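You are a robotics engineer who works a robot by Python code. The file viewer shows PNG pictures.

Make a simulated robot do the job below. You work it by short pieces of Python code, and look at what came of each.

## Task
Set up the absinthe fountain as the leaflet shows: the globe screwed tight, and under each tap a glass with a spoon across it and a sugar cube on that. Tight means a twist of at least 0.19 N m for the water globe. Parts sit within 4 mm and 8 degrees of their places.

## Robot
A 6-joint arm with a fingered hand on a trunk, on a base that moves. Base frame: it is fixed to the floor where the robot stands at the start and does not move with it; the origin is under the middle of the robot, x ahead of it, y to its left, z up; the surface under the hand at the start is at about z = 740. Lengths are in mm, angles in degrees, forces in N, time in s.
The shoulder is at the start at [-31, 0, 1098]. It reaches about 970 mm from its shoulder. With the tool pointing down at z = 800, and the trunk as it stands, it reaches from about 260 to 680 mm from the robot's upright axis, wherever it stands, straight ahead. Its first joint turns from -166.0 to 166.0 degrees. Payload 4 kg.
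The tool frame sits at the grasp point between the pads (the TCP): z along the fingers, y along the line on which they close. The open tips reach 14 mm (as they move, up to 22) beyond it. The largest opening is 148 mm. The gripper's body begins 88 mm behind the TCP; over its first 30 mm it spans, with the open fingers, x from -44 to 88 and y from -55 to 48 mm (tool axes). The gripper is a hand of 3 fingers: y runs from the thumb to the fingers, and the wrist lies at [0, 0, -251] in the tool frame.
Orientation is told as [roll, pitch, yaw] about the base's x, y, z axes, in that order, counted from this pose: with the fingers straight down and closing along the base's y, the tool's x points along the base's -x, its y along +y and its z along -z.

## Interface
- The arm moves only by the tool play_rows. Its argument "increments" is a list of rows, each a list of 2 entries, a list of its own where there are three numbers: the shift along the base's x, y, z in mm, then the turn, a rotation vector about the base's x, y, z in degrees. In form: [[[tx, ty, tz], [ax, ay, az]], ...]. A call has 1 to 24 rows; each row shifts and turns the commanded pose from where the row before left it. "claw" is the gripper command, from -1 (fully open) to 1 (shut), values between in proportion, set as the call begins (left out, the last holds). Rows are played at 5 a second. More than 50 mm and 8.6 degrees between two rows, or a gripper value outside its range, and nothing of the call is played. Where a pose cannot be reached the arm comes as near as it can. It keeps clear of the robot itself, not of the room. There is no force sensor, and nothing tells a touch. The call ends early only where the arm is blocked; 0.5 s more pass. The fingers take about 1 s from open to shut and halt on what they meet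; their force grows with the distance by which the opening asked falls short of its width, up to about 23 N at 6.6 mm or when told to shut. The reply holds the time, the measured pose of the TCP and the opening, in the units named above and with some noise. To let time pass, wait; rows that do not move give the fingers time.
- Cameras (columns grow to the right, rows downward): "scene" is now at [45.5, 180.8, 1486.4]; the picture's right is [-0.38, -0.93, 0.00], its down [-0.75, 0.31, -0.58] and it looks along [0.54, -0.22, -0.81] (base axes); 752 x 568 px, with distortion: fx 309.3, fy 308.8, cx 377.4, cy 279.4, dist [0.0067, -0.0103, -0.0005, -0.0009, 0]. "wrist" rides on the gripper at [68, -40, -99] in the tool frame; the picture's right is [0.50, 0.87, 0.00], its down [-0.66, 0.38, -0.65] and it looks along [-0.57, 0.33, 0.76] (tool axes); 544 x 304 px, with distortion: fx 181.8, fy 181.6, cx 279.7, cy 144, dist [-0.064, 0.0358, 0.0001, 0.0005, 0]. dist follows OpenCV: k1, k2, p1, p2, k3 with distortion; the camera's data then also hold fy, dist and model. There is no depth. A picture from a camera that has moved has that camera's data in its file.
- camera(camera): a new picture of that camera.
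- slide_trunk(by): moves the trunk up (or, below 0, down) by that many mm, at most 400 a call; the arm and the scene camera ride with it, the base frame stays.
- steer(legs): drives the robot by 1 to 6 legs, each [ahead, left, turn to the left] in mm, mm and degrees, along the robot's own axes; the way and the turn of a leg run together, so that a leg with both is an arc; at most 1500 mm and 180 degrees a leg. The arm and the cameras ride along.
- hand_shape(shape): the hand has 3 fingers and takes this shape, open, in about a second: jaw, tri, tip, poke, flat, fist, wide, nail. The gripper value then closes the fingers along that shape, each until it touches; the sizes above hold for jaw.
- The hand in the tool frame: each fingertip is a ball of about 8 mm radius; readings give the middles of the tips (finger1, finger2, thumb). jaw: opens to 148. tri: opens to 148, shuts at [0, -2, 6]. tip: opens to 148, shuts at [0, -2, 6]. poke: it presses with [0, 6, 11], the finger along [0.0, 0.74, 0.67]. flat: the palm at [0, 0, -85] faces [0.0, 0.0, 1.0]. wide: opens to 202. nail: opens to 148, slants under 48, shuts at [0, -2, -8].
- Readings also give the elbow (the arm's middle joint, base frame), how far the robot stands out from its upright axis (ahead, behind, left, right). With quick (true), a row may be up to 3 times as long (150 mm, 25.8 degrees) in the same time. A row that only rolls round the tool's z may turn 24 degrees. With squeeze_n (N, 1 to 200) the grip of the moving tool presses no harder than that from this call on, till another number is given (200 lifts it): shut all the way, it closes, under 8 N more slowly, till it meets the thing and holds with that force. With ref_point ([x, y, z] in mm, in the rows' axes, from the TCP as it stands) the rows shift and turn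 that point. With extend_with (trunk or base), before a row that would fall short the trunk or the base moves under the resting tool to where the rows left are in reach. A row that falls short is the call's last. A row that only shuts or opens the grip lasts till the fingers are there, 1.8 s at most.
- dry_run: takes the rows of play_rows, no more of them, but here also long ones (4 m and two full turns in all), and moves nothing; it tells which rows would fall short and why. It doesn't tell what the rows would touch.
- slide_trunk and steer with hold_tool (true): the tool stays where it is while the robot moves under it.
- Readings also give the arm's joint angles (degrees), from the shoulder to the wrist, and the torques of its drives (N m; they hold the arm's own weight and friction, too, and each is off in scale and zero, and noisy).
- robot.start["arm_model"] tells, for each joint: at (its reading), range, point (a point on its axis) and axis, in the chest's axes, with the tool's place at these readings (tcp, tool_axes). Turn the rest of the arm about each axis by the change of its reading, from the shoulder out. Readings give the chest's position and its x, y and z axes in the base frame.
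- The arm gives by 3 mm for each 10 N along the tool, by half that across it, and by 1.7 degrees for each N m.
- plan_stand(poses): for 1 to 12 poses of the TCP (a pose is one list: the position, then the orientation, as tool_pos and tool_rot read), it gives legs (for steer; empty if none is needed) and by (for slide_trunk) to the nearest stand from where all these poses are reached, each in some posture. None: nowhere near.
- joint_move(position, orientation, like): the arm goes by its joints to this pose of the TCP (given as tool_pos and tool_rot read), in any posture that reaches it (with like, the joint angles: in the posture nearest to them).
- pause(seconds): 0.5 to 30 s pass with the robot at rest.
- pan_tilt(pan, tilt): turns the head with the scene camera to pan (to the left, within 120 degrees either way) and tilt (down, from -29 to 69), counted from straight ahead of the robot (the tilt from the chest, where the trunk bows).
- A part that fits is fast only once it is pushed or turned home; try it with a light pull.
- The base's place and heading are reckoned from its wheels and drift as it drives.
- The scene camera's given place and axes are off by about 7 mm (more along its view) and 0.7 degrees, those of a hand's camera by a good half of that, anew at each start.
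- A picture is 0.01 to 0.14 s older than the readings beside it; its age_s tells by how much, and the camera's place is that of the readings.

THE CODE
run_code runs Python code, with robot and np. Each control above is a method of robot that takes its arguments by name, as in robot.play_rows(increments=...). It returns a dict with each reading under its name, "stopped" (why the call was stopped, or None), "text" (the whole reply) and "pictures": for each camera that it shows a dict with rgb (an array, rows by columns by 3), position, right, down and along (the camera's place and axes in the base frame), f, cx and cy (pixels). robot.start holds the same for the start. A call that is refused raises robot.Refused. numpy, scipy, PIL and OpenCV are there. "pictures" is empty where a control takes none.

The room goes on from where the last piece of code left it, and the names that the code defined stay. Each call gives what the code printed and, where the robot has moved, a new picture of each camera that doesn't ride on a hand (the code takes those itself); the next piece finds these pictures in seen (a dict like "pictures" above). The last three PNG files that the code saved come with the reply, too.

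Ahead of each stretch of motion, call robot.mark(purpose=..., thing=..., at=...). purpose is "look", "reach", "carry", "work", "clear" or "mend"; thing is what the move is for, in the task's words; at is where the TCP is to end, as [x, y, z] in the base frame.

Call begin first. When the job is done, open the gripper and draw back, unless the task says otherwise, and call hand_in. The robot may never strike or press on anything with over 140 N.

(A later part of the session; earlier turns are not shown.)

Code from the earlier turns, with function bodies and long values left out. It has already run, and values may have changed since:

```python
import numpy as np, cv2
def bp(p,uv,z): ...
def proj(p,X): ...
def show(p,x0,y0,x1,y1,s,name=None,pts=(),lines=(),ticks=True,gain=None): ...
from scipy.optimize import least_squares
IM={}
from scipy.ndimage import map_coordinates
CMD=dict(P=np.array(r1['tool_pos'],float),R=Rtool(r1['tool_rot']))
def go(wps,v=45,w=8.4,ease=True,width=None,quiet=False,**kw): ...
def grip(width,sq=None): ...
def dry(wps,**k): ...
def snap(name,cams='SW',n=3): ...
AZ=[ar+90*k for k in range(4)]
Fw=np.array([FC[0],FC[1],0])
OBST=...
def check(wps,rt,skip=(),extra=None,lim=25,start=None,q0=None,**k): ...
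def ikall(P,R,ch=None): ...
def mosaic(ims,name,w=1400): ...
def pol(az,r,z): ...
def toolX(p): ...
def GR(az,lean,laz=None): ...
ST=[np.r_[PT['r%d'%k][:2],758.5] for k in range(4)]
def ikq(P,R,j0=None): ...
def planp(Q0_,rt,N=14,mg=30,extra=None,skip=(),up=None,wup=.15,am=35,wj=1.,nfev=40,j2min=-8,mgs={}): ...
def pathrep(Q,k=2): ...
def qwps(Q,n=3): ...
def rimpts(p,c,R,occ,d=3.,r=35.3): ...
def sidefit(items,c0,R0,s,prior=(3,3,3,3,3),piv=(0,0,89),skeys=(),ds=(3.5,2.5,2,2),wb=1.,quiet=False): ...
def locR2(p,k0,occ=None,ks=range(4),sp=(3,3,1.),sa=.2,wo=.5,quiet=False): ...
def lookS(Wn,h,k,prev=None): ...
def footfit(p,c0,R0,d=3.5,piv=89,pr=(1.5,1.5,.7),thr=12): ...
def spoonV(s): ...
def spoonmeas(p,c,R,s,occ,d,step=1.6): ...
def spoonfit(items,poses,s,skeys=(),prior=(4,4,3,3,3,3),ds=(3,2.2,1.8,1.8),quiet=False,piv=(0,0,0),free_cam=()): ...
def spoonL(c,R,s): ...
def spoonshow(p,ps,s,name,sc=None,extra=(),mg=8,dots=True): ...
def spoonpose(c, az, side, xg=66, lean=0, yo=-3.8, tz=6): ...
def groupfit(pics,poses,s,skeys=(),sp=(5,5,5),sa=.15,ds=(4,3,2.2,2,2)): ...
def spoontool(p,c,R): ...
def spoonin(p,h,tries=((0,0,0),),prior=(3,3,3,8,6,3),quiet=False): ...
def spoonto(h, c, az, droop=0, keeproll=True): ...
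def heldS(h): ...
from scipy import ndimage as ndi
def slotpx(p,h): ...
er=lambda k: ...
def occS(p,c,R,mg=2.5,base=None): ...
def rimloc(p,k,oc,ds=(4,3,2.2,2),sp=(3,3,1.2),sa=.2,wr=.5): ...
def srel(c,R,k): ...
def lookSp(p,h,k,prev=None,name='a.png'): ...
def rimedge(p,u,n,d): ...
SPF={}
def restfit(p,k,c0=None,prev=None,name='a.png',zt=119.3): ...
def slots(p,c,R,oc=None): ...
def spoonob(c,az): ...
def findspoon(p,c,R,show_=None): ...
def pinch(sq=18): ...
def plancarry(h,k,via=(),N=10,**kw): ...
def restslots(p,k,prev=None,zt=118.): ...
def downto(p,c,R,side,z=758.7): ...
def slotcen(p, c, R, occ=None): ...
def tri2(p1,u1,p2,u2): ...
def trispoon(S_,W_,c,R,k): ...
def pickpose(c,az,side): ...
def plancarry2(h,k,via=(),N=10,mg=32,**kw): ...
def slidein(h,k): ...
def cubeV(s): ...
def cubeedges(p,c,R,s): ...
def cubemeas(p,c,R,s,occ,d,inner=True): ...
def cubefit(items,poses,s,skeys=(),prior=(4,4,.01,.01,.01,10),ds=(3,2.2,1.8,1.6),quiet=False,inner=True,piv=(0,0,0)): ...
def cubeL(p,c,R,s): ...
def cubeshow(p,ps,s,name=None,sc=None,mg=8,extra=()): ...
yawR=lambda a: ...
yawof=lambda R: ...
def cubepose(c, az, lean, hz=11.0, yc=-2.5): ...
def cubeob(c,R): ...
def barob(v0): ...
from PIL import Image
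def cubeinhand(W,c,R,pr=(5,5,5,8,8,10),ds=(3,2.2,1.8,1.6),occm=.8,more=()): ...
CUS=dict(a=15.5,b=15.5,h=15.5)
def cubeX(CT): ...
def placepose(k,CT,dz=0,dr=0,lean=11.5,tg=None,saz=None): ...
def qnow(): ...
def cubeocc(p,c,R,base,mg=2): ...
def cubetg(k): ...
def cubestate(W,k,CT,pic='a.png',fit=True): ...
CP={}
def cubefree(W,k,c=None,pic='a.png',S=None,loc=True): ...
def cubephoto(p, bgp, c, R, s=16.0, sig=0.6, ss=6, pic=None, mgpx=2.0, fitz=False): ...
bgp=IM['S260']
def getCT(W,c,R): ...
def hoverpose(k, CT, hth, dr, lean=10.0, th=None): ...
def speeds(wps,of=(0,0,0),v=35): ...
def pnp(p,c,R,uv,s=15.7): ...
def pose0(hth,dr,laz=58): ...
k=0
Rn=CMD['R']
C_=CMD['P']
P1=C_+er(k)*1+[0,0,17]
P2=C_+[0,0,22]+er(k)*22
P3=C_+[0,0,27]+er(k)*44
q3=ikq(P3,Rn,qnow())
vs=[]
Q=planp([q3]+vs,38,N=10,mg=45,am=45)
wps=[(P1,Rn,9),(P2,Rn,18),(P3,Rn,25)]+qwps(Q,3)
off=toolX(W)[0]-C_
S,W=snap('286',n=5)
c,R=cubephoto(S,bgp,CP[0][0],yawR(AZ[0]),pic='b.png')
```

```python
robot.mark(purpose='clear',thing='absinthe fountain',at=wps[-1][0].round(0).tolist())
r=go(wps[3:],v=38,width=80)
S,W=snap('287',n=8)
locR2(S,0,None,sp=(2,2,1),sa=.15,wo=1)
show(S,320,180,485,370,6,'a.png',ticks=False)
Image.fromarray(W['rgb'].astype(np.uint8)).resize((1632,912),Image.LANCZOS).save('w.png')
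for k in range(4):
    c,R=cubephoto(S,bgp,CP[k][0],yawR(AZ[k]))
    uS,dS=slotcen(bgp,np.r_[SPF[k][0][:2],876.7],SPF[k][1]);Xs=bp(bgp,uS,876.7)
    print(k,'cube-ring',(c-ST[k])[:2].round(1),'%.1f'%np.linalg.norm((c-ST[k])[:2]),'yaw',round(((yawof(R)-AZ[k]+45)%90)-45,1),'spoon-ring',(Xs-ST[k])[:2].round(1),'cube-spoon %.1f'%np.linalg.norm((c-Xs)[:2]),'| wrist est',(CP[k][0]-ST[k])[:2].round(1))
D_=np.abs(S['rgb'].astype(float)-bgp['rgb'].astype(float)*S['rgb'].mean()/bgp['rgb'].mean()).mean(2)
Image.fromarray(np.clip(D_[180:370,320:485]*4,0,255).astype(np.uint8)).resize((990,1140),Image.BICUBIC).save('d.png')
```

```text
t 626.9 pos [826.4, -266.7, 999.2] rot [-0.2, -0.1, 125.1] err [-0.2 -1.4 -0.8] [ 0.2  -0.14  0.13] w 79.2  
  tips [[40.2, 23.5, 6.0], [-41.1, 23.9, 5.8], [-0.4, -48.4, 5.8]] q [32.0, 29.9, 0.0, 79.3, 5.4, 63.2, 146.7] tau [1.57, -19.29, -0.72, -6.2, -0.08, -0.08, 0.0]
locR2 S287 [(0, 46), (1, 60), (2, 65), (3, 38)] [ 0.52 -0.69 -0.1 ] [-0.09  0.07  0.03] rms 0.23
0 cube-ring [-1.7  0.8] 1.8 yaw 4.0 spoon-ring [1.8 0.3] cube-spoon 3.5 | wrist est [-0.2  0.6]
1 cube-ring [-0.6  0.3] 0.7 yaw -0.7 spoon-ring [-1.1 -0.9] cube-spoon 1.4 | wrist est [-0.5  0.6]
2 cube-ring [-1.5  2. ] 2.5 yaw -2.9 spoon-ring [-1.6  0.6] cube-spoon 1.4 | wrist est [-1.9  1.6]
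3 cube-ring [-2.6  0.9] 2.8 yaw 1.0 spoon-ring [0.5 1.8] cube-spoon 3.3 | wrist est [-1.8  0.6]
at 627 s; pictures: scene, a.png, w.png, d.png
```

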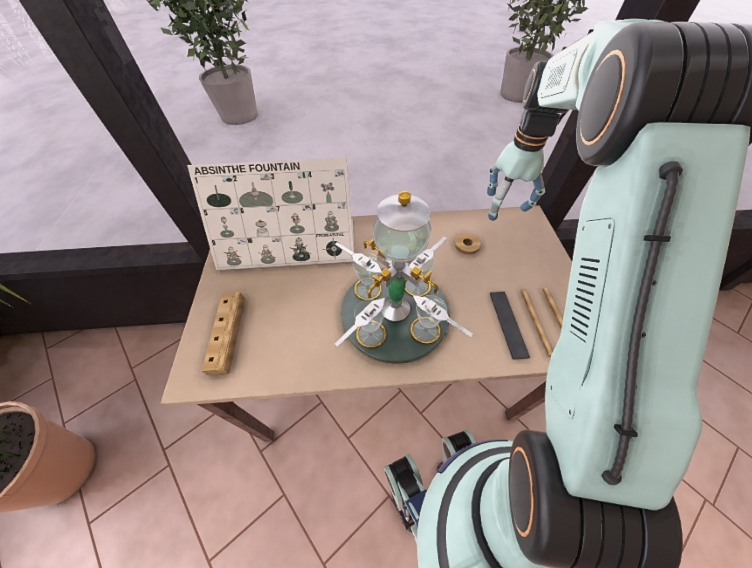

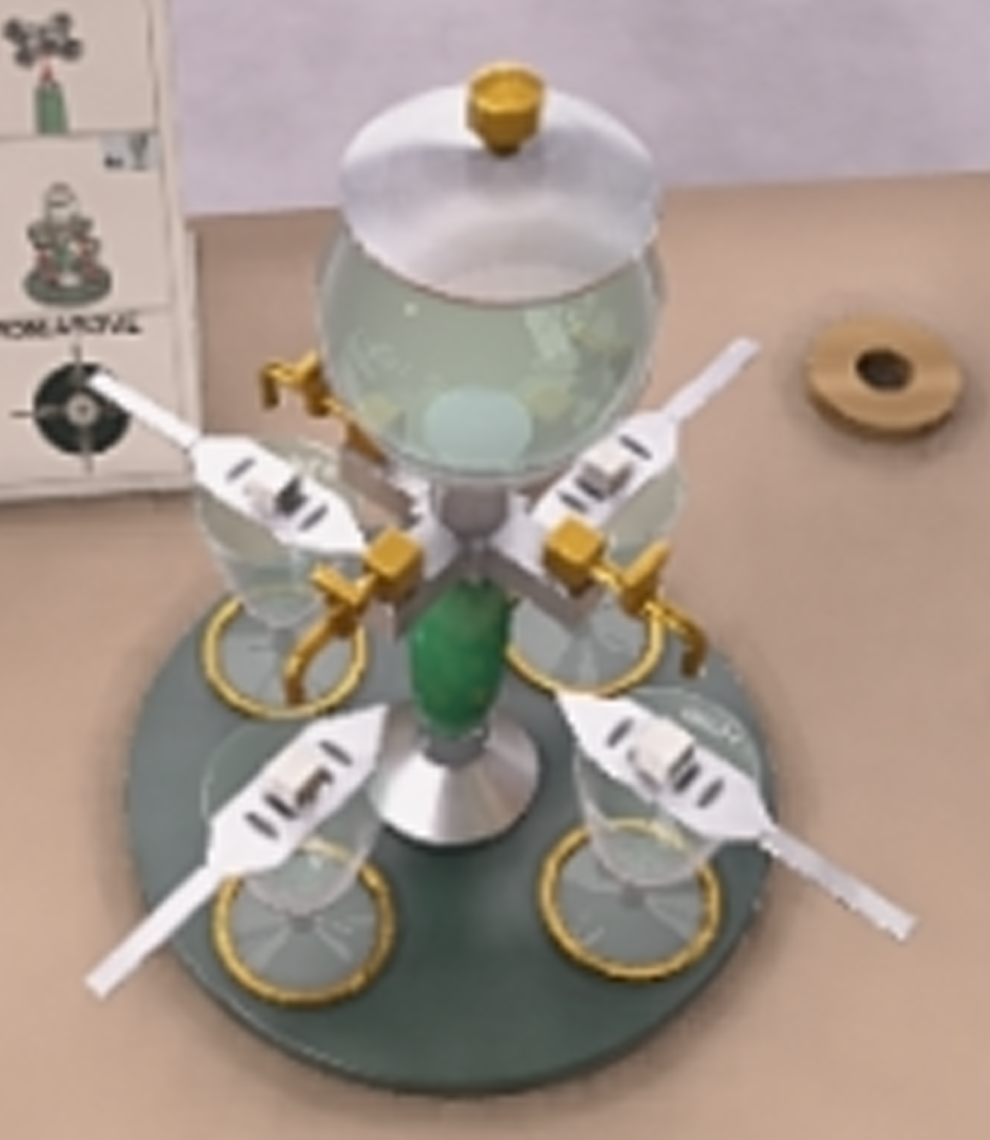

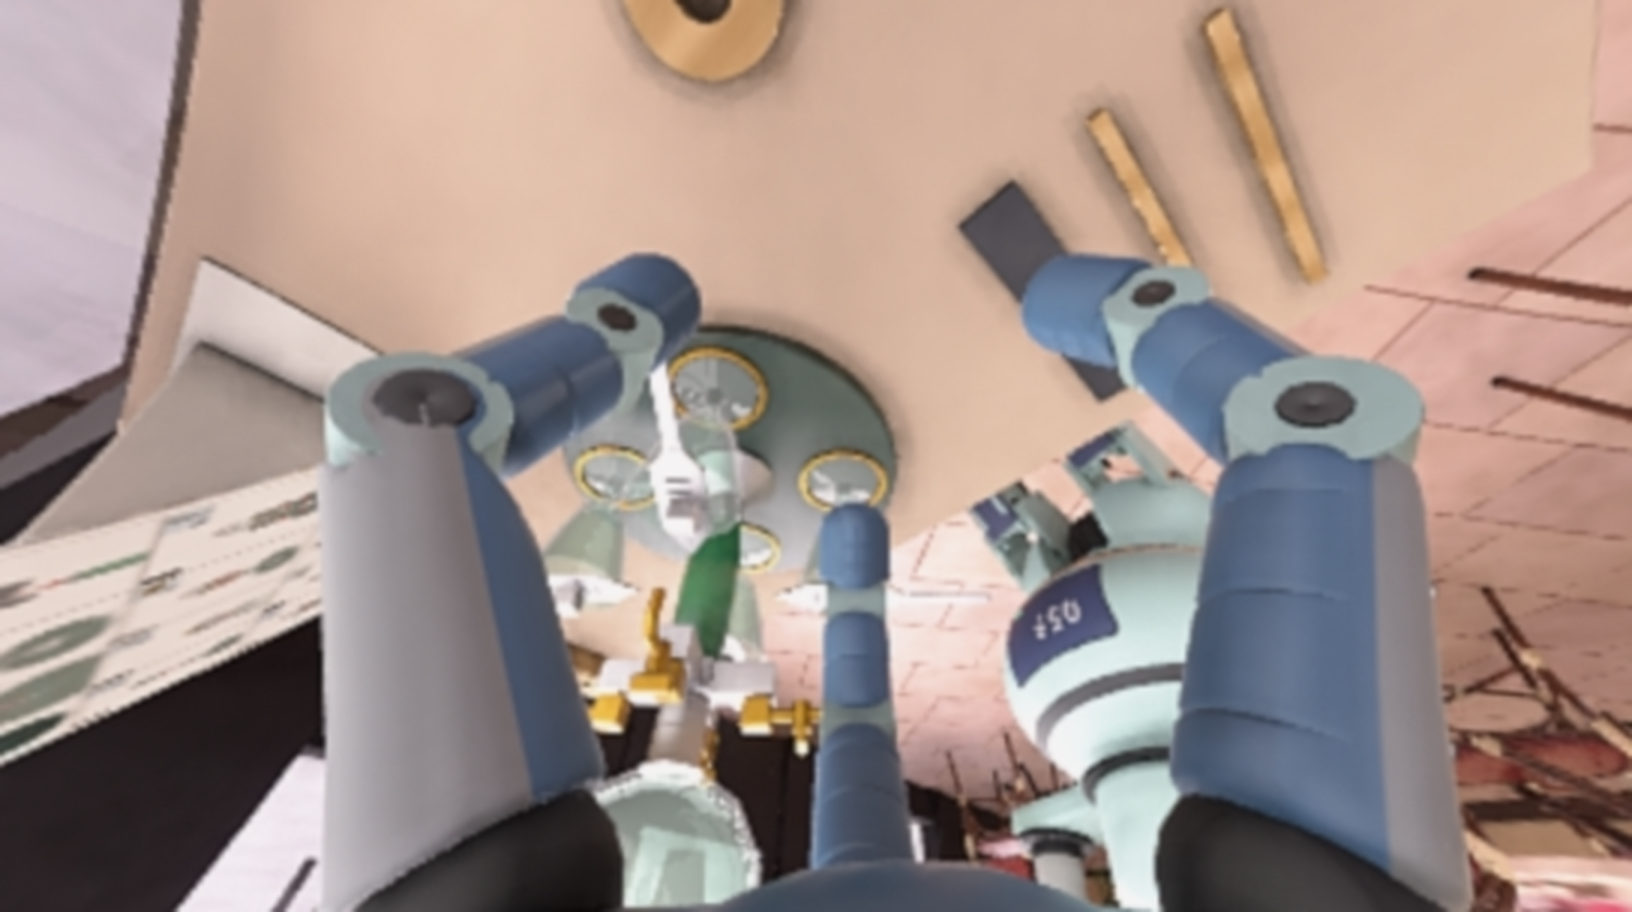

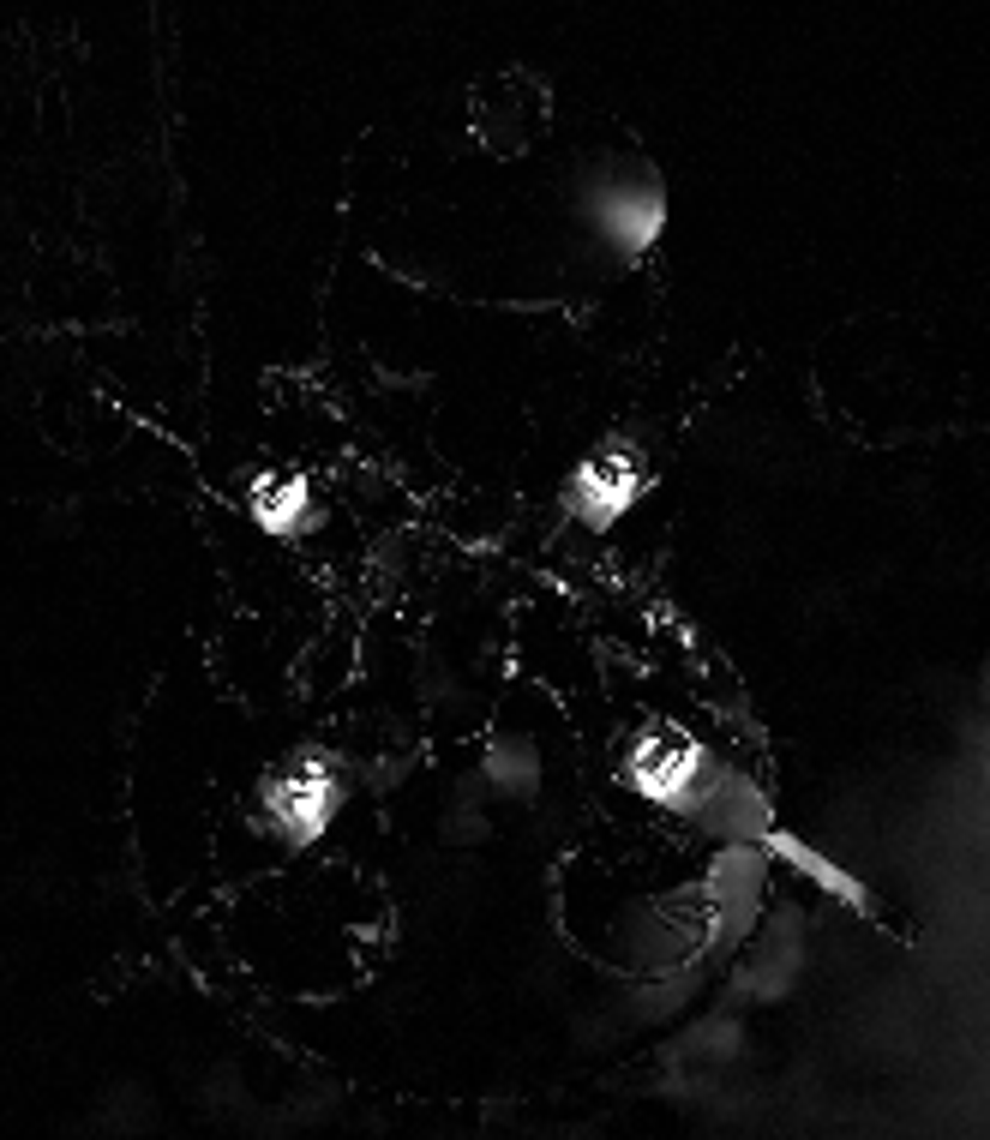

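```python
ims=[]
for n,k in (('W263',3),('W285',0),('W272',2),('W279',1)):
    p=IM[n];c,R=CP[k];Rk=yawR(AZ[k]);A,B=np.meshgrid(np.linspace(-30,30,601),np.linspace(-22,22,441))
    X=np.r_[ST[k][:2],876.7]+np.c_[A.ravel(),-B.ravel(),0*A.ravel()]@Rk.T;u=proj(p,X)
    I=np.stack([map_coordinates(p['rgb'][...,i].astype(float),[u[:,1],u[:,0]],order=3) for i in range(3)],1).reshape(441,601,3);I=np.ascontiguousarray(np.clip((I/255).clip(0,1)**.65*255,0,255).astype(np.uint8))
    for x in (-21,-10.5,0,10.5,21): cv2.line(I,(int(300+x*10),int(220-79)),(int(300+x*10),int(220+79)),(0,255,0),1)
    for y in (-16,16): cv2.line(I,(0,220+y*10),(600,220+y*10),(0,255,0),1)
    q=(c+cubeV(dict(a=16,b=16,h=16))[:4]@R.T-np.r_[ST[k][:2],876.7])@Rk;cv2.polylines(I,[np.round(np.c_[300+q[:,0]*10,220-q[:,1]*10]).astype(np.int32)],True,(255,0,255),1);cv2.putText(I,'st%d'%k,(5,20),0,.7,(255,0,0),2);ims.append(I)
mosaic(ims,'a.png',w=1300)
print([ (n,p['stand'],np.round(p['nom'][0]).tolist()) for n,p in IM.items() if p['cam']=='scene'][::6])
for n in ('XR','XZ','XM','TA'):
    v=globals()[n];print(n,v if not callable(v) else 'fn')
```

```text
[('S0', 0, [46.0, 181.0, 1486.0]), ('S6', 1, [160.0, -9.0, 1486.0]), ('S15', 1, [160.0, -9.0, 1486.0]), ('S26', 1, [160.0, -9.0, 1486.0]), ('S31', 1, [160.0, -9.0, 1486.0]), ('S37', 1, [160.0, -10.0, 1486.0]), ('S46', 1, [159.0, -9.0, 1486.0]), ('S59', 1, [160.0, -9.0, 1486.0]), ('S65', 1, [160.0, -9.0, 1486.0]), ('S71', 1, [160.0, -9.0, 1486.0]), ('S77', 1, [160.0, -9.0, 1486.0]), ('S93', 1, [160.0, -9.0, 1486.0]), ('S99', 1, [160.0, -9.0, 1486.0]), ('S105', 1, [160.0, -9.0, 1486.0]), ('S136', 1, [160.0, -9.0, 1486.0]), ('S161', 1, [160.0, -9.0, 1486.0]), ('S171', 1, [160.0, -9.0, 1486.0]), ('S188', 2, [201.0, -131.0, 1486.0]), ('S216', 2, [200.0, -131.0, 1486.0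]), ('S238', 2, [201.0, -131.0, 1486.0]), ('S254', 2, [201.0, -131.0, 1486.0]), ('S260', 2, [201.0, -131.0, 1486.0]), ('S266', 2, [201.0, -131.0, 1486.0]), ('S272', 2, [201.0, -131.0, 1486.0]), ('S278', 2, [201.0, -131.0, 1486.0]), ('S284', 2, [201.0, -131.0, 1486.0])]
XR [[333.03 347.31 770.83]
 [333.79 347.57 770.83]
 [334.55 347.83 770.83]
 ...
 [530.88 357.9  787.83]
 [530.88 357.9  788.83]
 [530.88 357.9  789.83]]
XZ 951.5
XM [[  0.    0.    0. ]
 [-45.3   0.    0. ]
 [ 45.3   0.    0. ]
 [  0.   45.3   0. ]
 [  0.  -45.3   0. ]]
TA [[-0.99 -0.    0.15]
 [-0.    1.    0.  ]
 [-0.15  0.   -0.99]]
at 627 s; pictures: a.png
```

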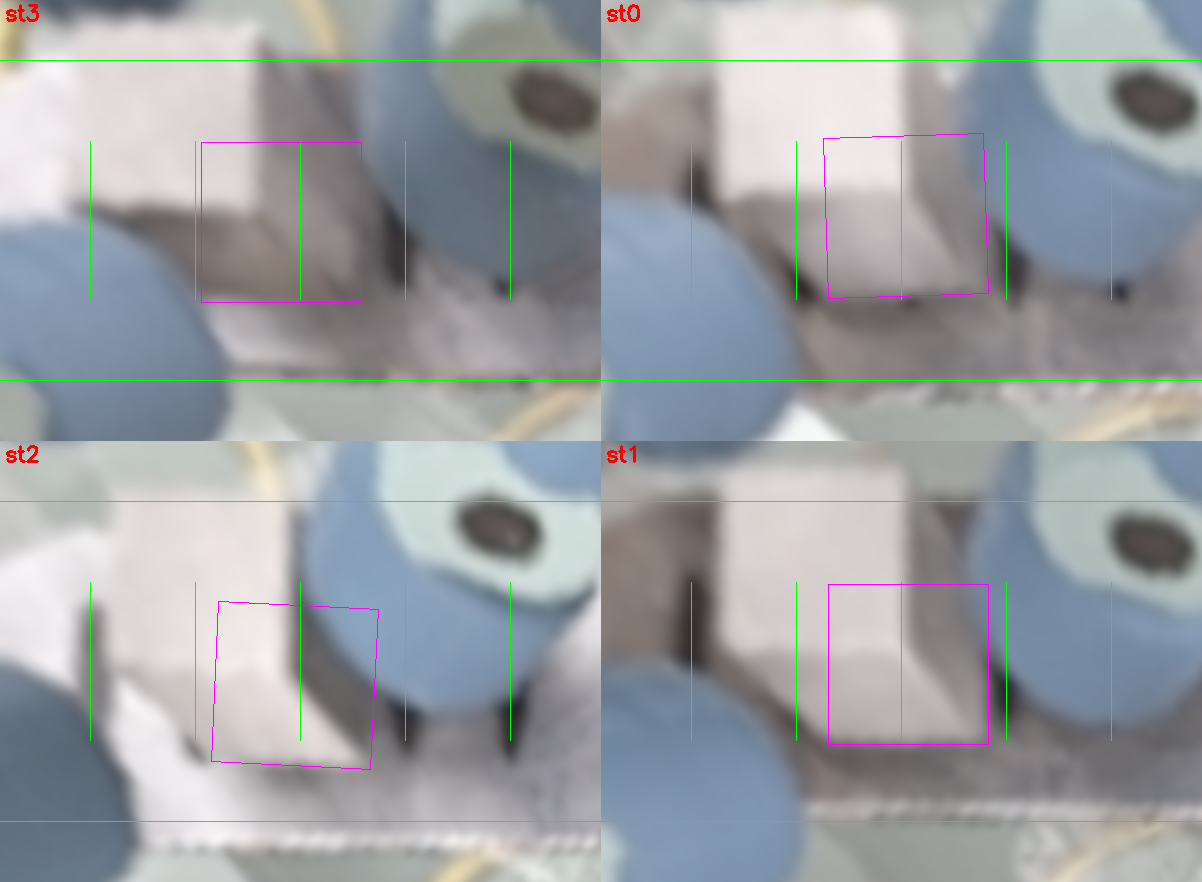

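```python
ims=[]
for n,p in IM.items():
    if p['cam']!='scene' or p['stand']!=1: continue
    try: i=int(''.join(ch for ch in n if ch.isdigit()))
    except: continue
    if i<55: continue
    u=proj(p,np.r_[Fw,1010.]).ravel();im=show(p,u[0]-45,u[1]-65,u[0]+45,u[1]+55,1.7,None,ticks=False);cv2.putText(im,n,(2,12),0,.45,(255,0,0),1);ims.append(im)
print(len(ims));mosaic(ims,'a.png',w=1600)
```

```text
Traceback (most recent call last):
  File "code497", line 7, in <module>
    u=proj(p,np.r_[Fw,1010.]).ravel();im=show(p,u[0]-45,u[1]-65,u[0]+45,u[1]+55,1.7,None,ticks=False);cv2.putText(im,n,(2,12),0,.45,(255,0,0),1);ims.append(im)
      ~~~~^^^^^^^^^^^^^^^^^^^
  File "code2", line 23, in proj
    Xc=(np.array(X,float).reshape(-1,3)-p['position'])@Rc(p)
        ~~~~~~~~~~~~~~~~~~~~~~~~~^^^^^^
ValueError: cannot reshape array of size 4 into shape (3)
at 627 s; pictures: none, as the robot has not moved
```

```python
ims=[]
for n,p in IM.items():
    if p['cam']!='scene' or p['stand']!=1: continue
    try: i=int(''.join(ch for ch in n if ch.isdigit()))
    except: continue
    if i<55: continue
    u=proj(p,np.r_[Fw[:2],1010.]).ravel();im=show(p,u[0]-45,u[1]-65,u[0]+45,u[1]+55,1.7,None,ticks=False);cv2.putText(im,n,(2,12),0,.45,(255,0,0),1);ims.append(im)
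print(len(ims));mosaic(ims,'a.png',w=1600)
```

```text
56
at 627 s; pictures: a.png
```

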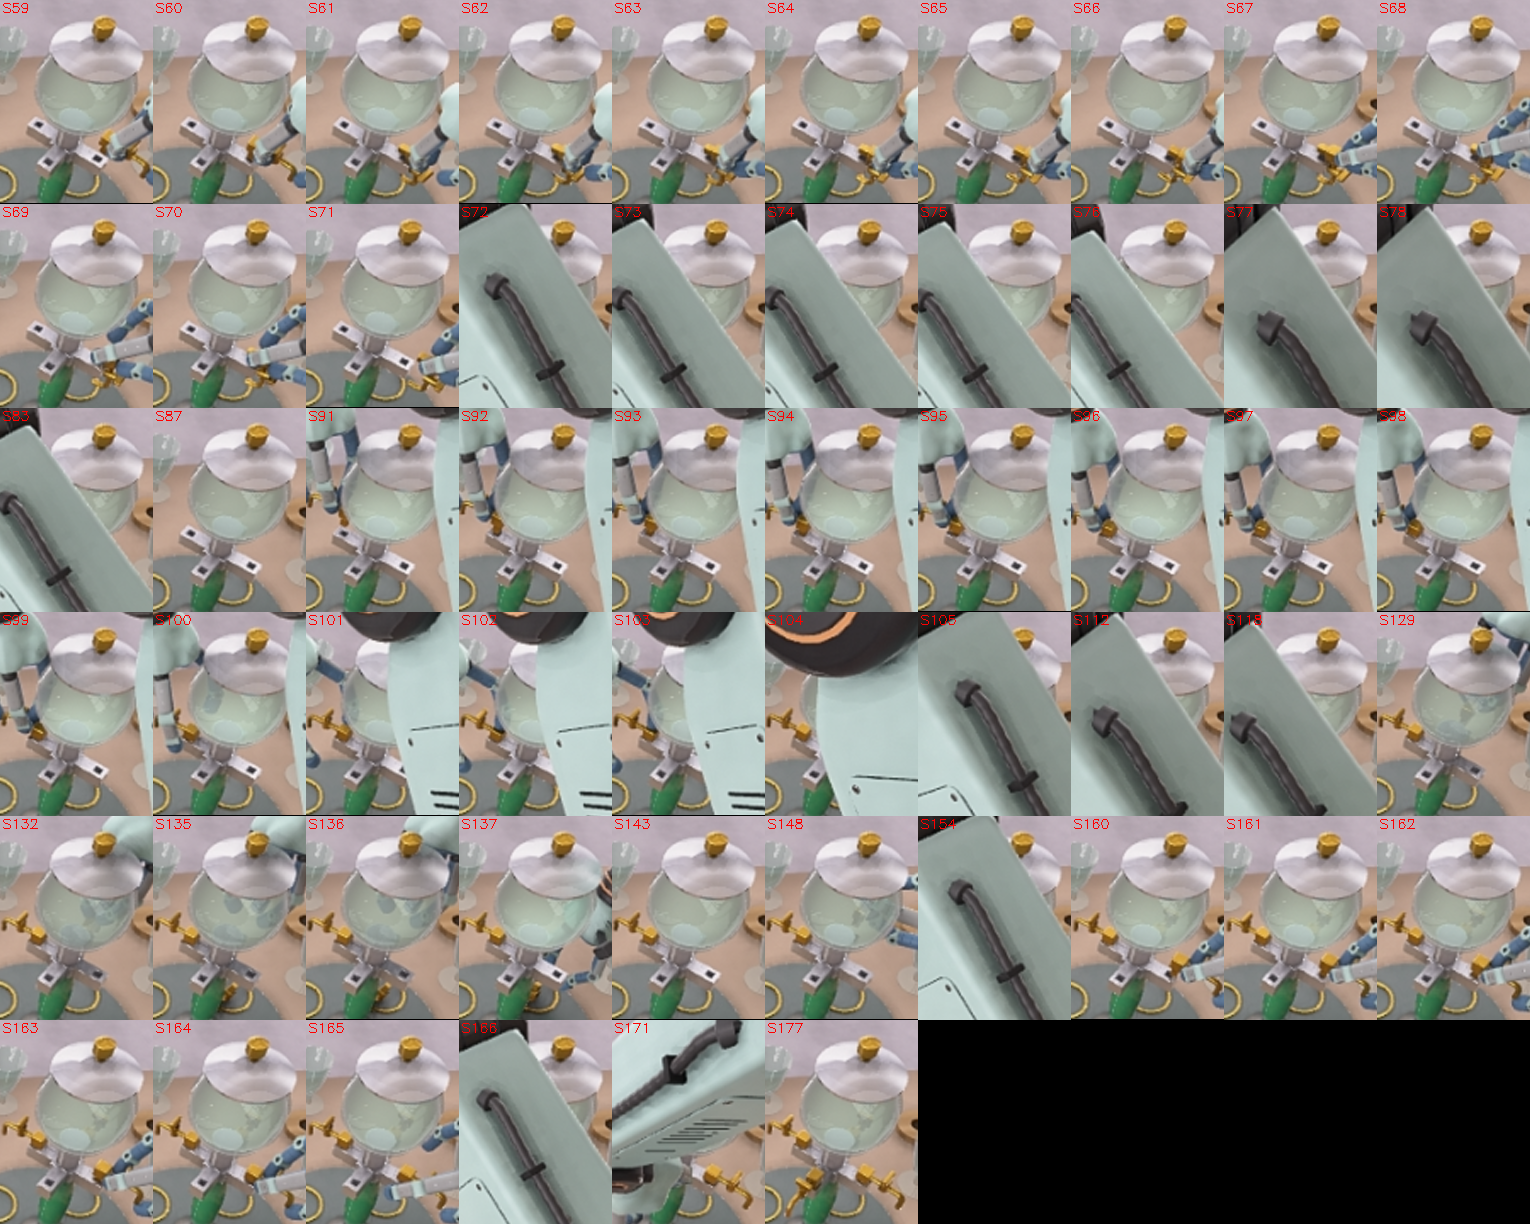

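```python
u=proj(IM['S59'],np.r_[Fw[:2],1010.]).ravel();print(u)
ims=[show(IM[n],u[0]-32,u[1]-62,u[0]+42,u[1]+42,5.2,None,ticks=False) for n in ('S59','S71','S87','S177')]
ims+=[show(IM[n],u[0]-10,u[1]-25,u[0]+36,u[1]+10,8.4,None,gain=(140,205)) for n in ('S59','S71','S87','S177')]
mosaic(ims,'a.png',w=1560)
def shift(a,b,box):
    x0,y0,x1,y1=box;X,Y=np.meshgrid(np.arange(x0,x1),np.arange(y0,y1));A=a['rgb'].astype(float).mean(2);B=ndi.spline_filter(b['rgb'].astype(float).mean(2))
    hp_=lambda I:I-ndi.gaussian_filter(I,3)
    f=lambda s:(hp_(map_coordinates(B,[Y+s[1],X+s[0]],prefilter=False))*s[2]-hp_(A[Y,X])).ravel()
    return least_squares(f,[0,0,1],loss='soft_l1').x[:2].round(2)
x,y=u.round().astype(int)
for n in ('S60','S66','S71','S87','S143','S177'):
    print(n,'ice',shift(IM['S59'],IM[n],(x+10,y-13,x+27,y+2)),'knob',shift(IM['S59'],IM[n],(x+6,y-58,x+26,y-38)),'arm',shift(IM['S59'],IM[n],(x-24,y+20,x-8,y+38)))
```

```text
[461.79 243.12]
S60 ice [-0.01  0.08] knob [-0.02  0.04] arm [-0.06  0.06]
S66 ice [-0.04  0.05] knob [-0.01  0.  ] arm [0.38 0.44]
S71 ice [-0.08  0.05] knob [-0.06 -0.03] arm [0.37 0.47]
S87 ice [-0.02  0.04] knob [ 0.05 -0.02] arm [0.53 0.39]
S143 ice [-0.03  0.04] knob [-0.    0.01] arm [0.22 0.38]
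S177 ice [ 0.14 -0.26] knob [-0.19  0.03] arm [-2.36 -0.59]
at 627 s; pictures: a.png
```

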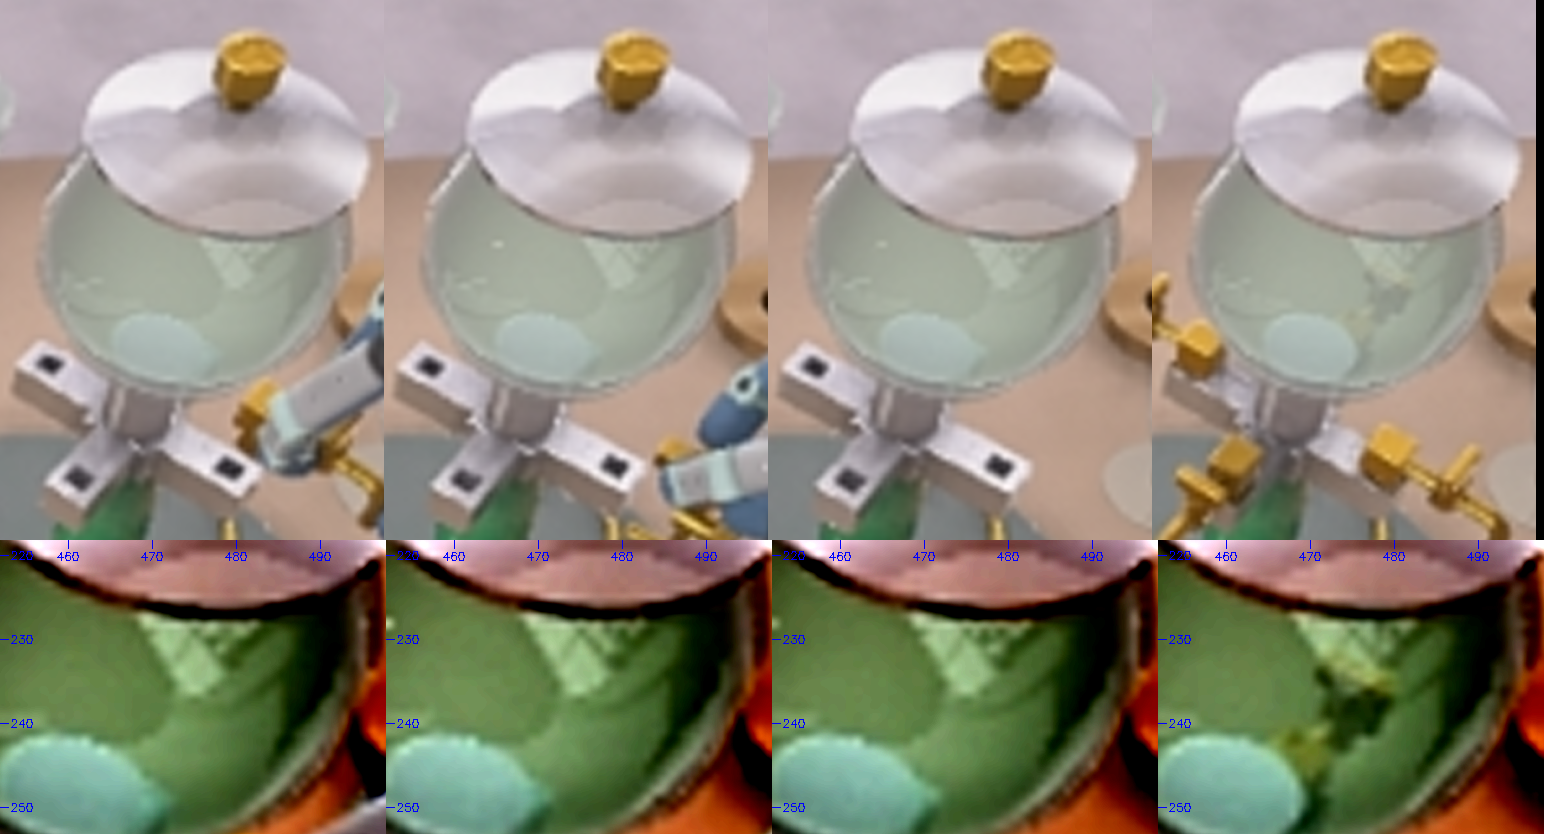

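```python
ns=['S59','S60','S61','S62','S63','S64','S65','S66','S67','S68','S69','S70','S71','S87','S143']
ims=[]
for n in ns:
    im=show(IM[n],434,212,474,254,7.6,None,gain=(130,235),ticks=False);cv2.putText(im,n+' '+str(shift(IM['S59'],IM[n],(x-30,y+2,x-12,y+15))),(2,14),0,.5,(255,0,0),1);ims.append(im)
mosaic(ims,'a.png',w=1560)
ims=[]
for n in ns[1:]:
    A=IM['S59']['rgb'].astype(float);B=IM[n]['rgb'].astype(float);box=np.s_[178:266,432:506];g=np.median(A[box]/B[box].clip(1),axis=(0,1))
    im=cv2.resize(np.clip(128+(B[box]*g-A[box]).mean(2)*6,0,255).astype(np.uint8),None,fx=4,fy=4,interpolation=cv2.INTER_CUBIC);im=np.ascontiguousarray(np.dstack([im]*3));cv2.putText(im,n,(2,14),0,.5,(255,0,0),1);ims.append(im)
mosaic(ims,'b.png',w=1500)
```

```text
at 627 s; pictures: a.png, b.png
```

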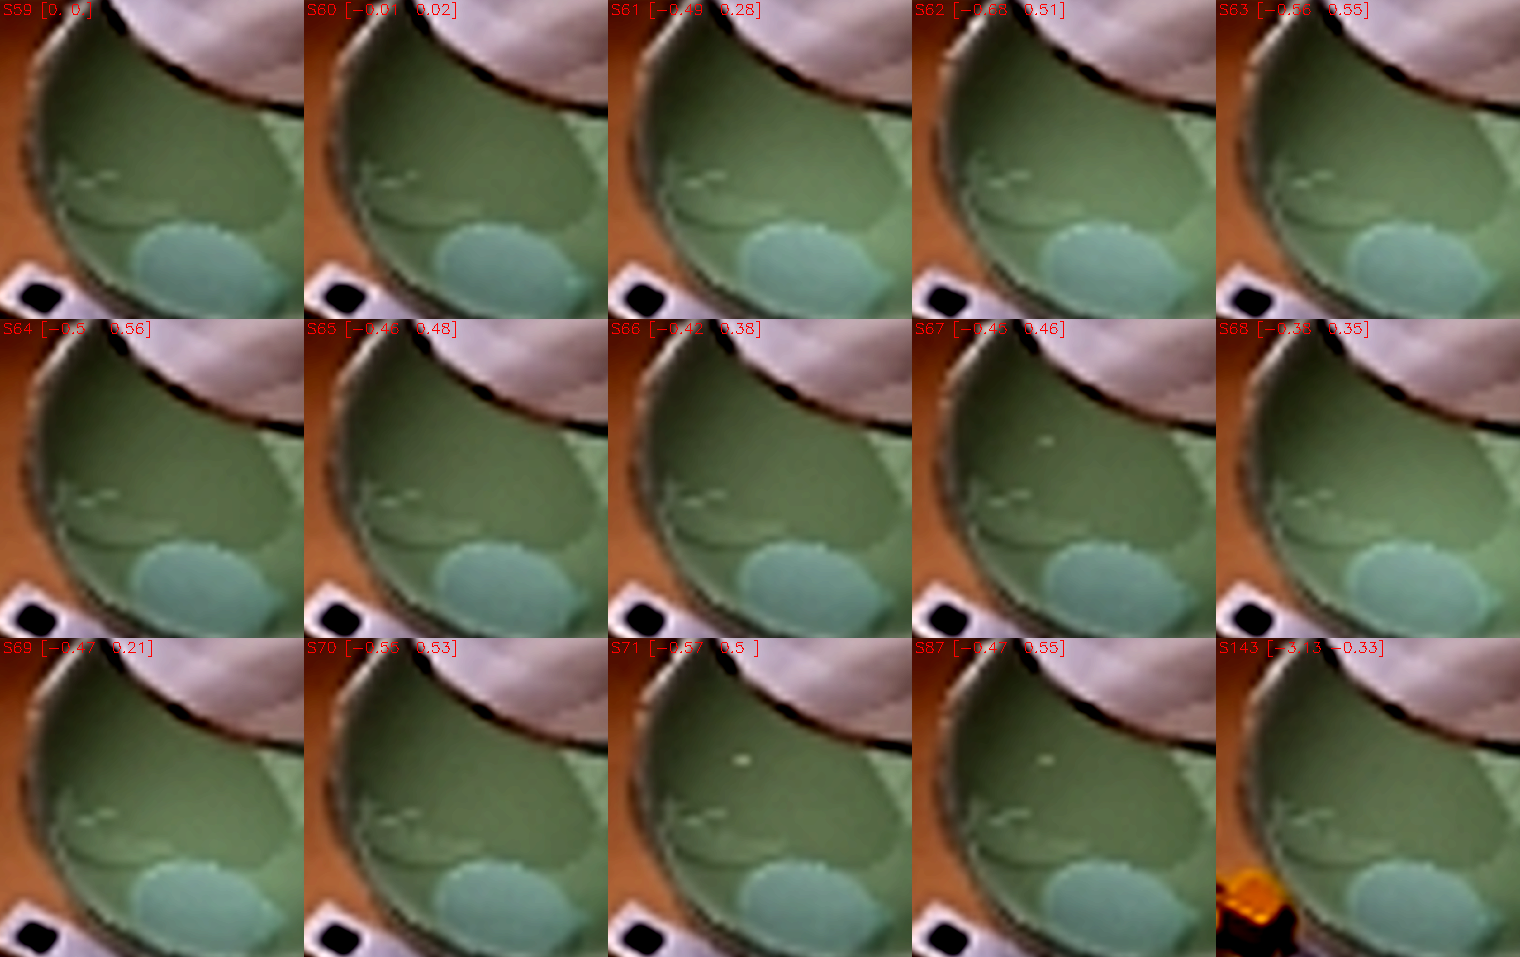

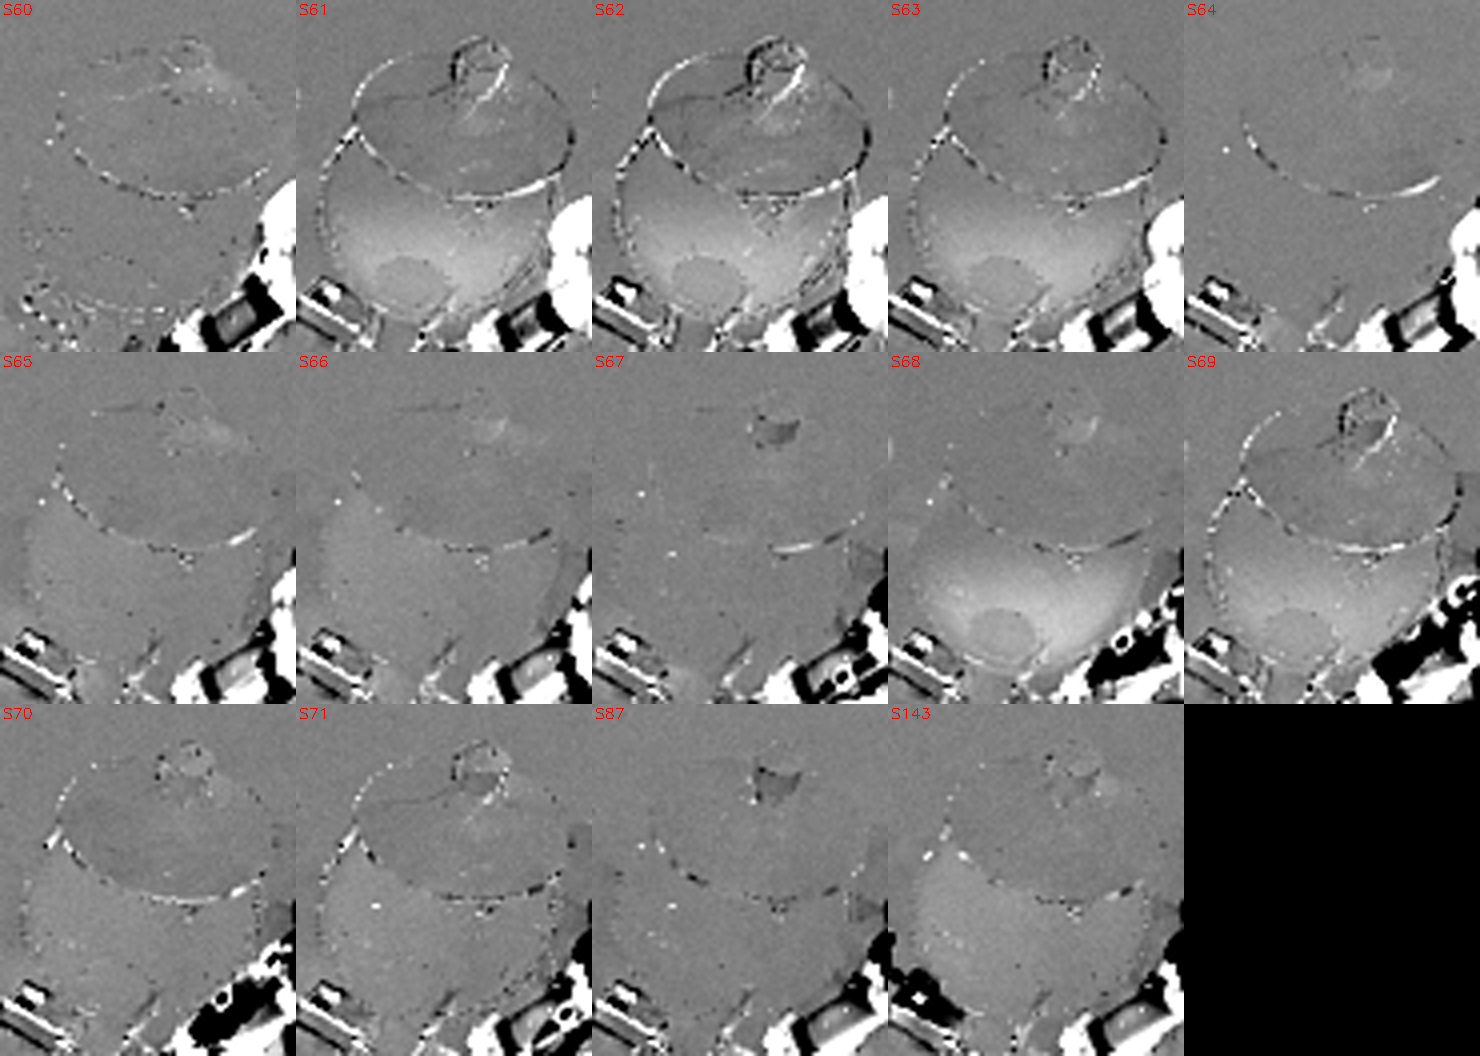

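Request:
hand_in()

```text
Handed in.
```

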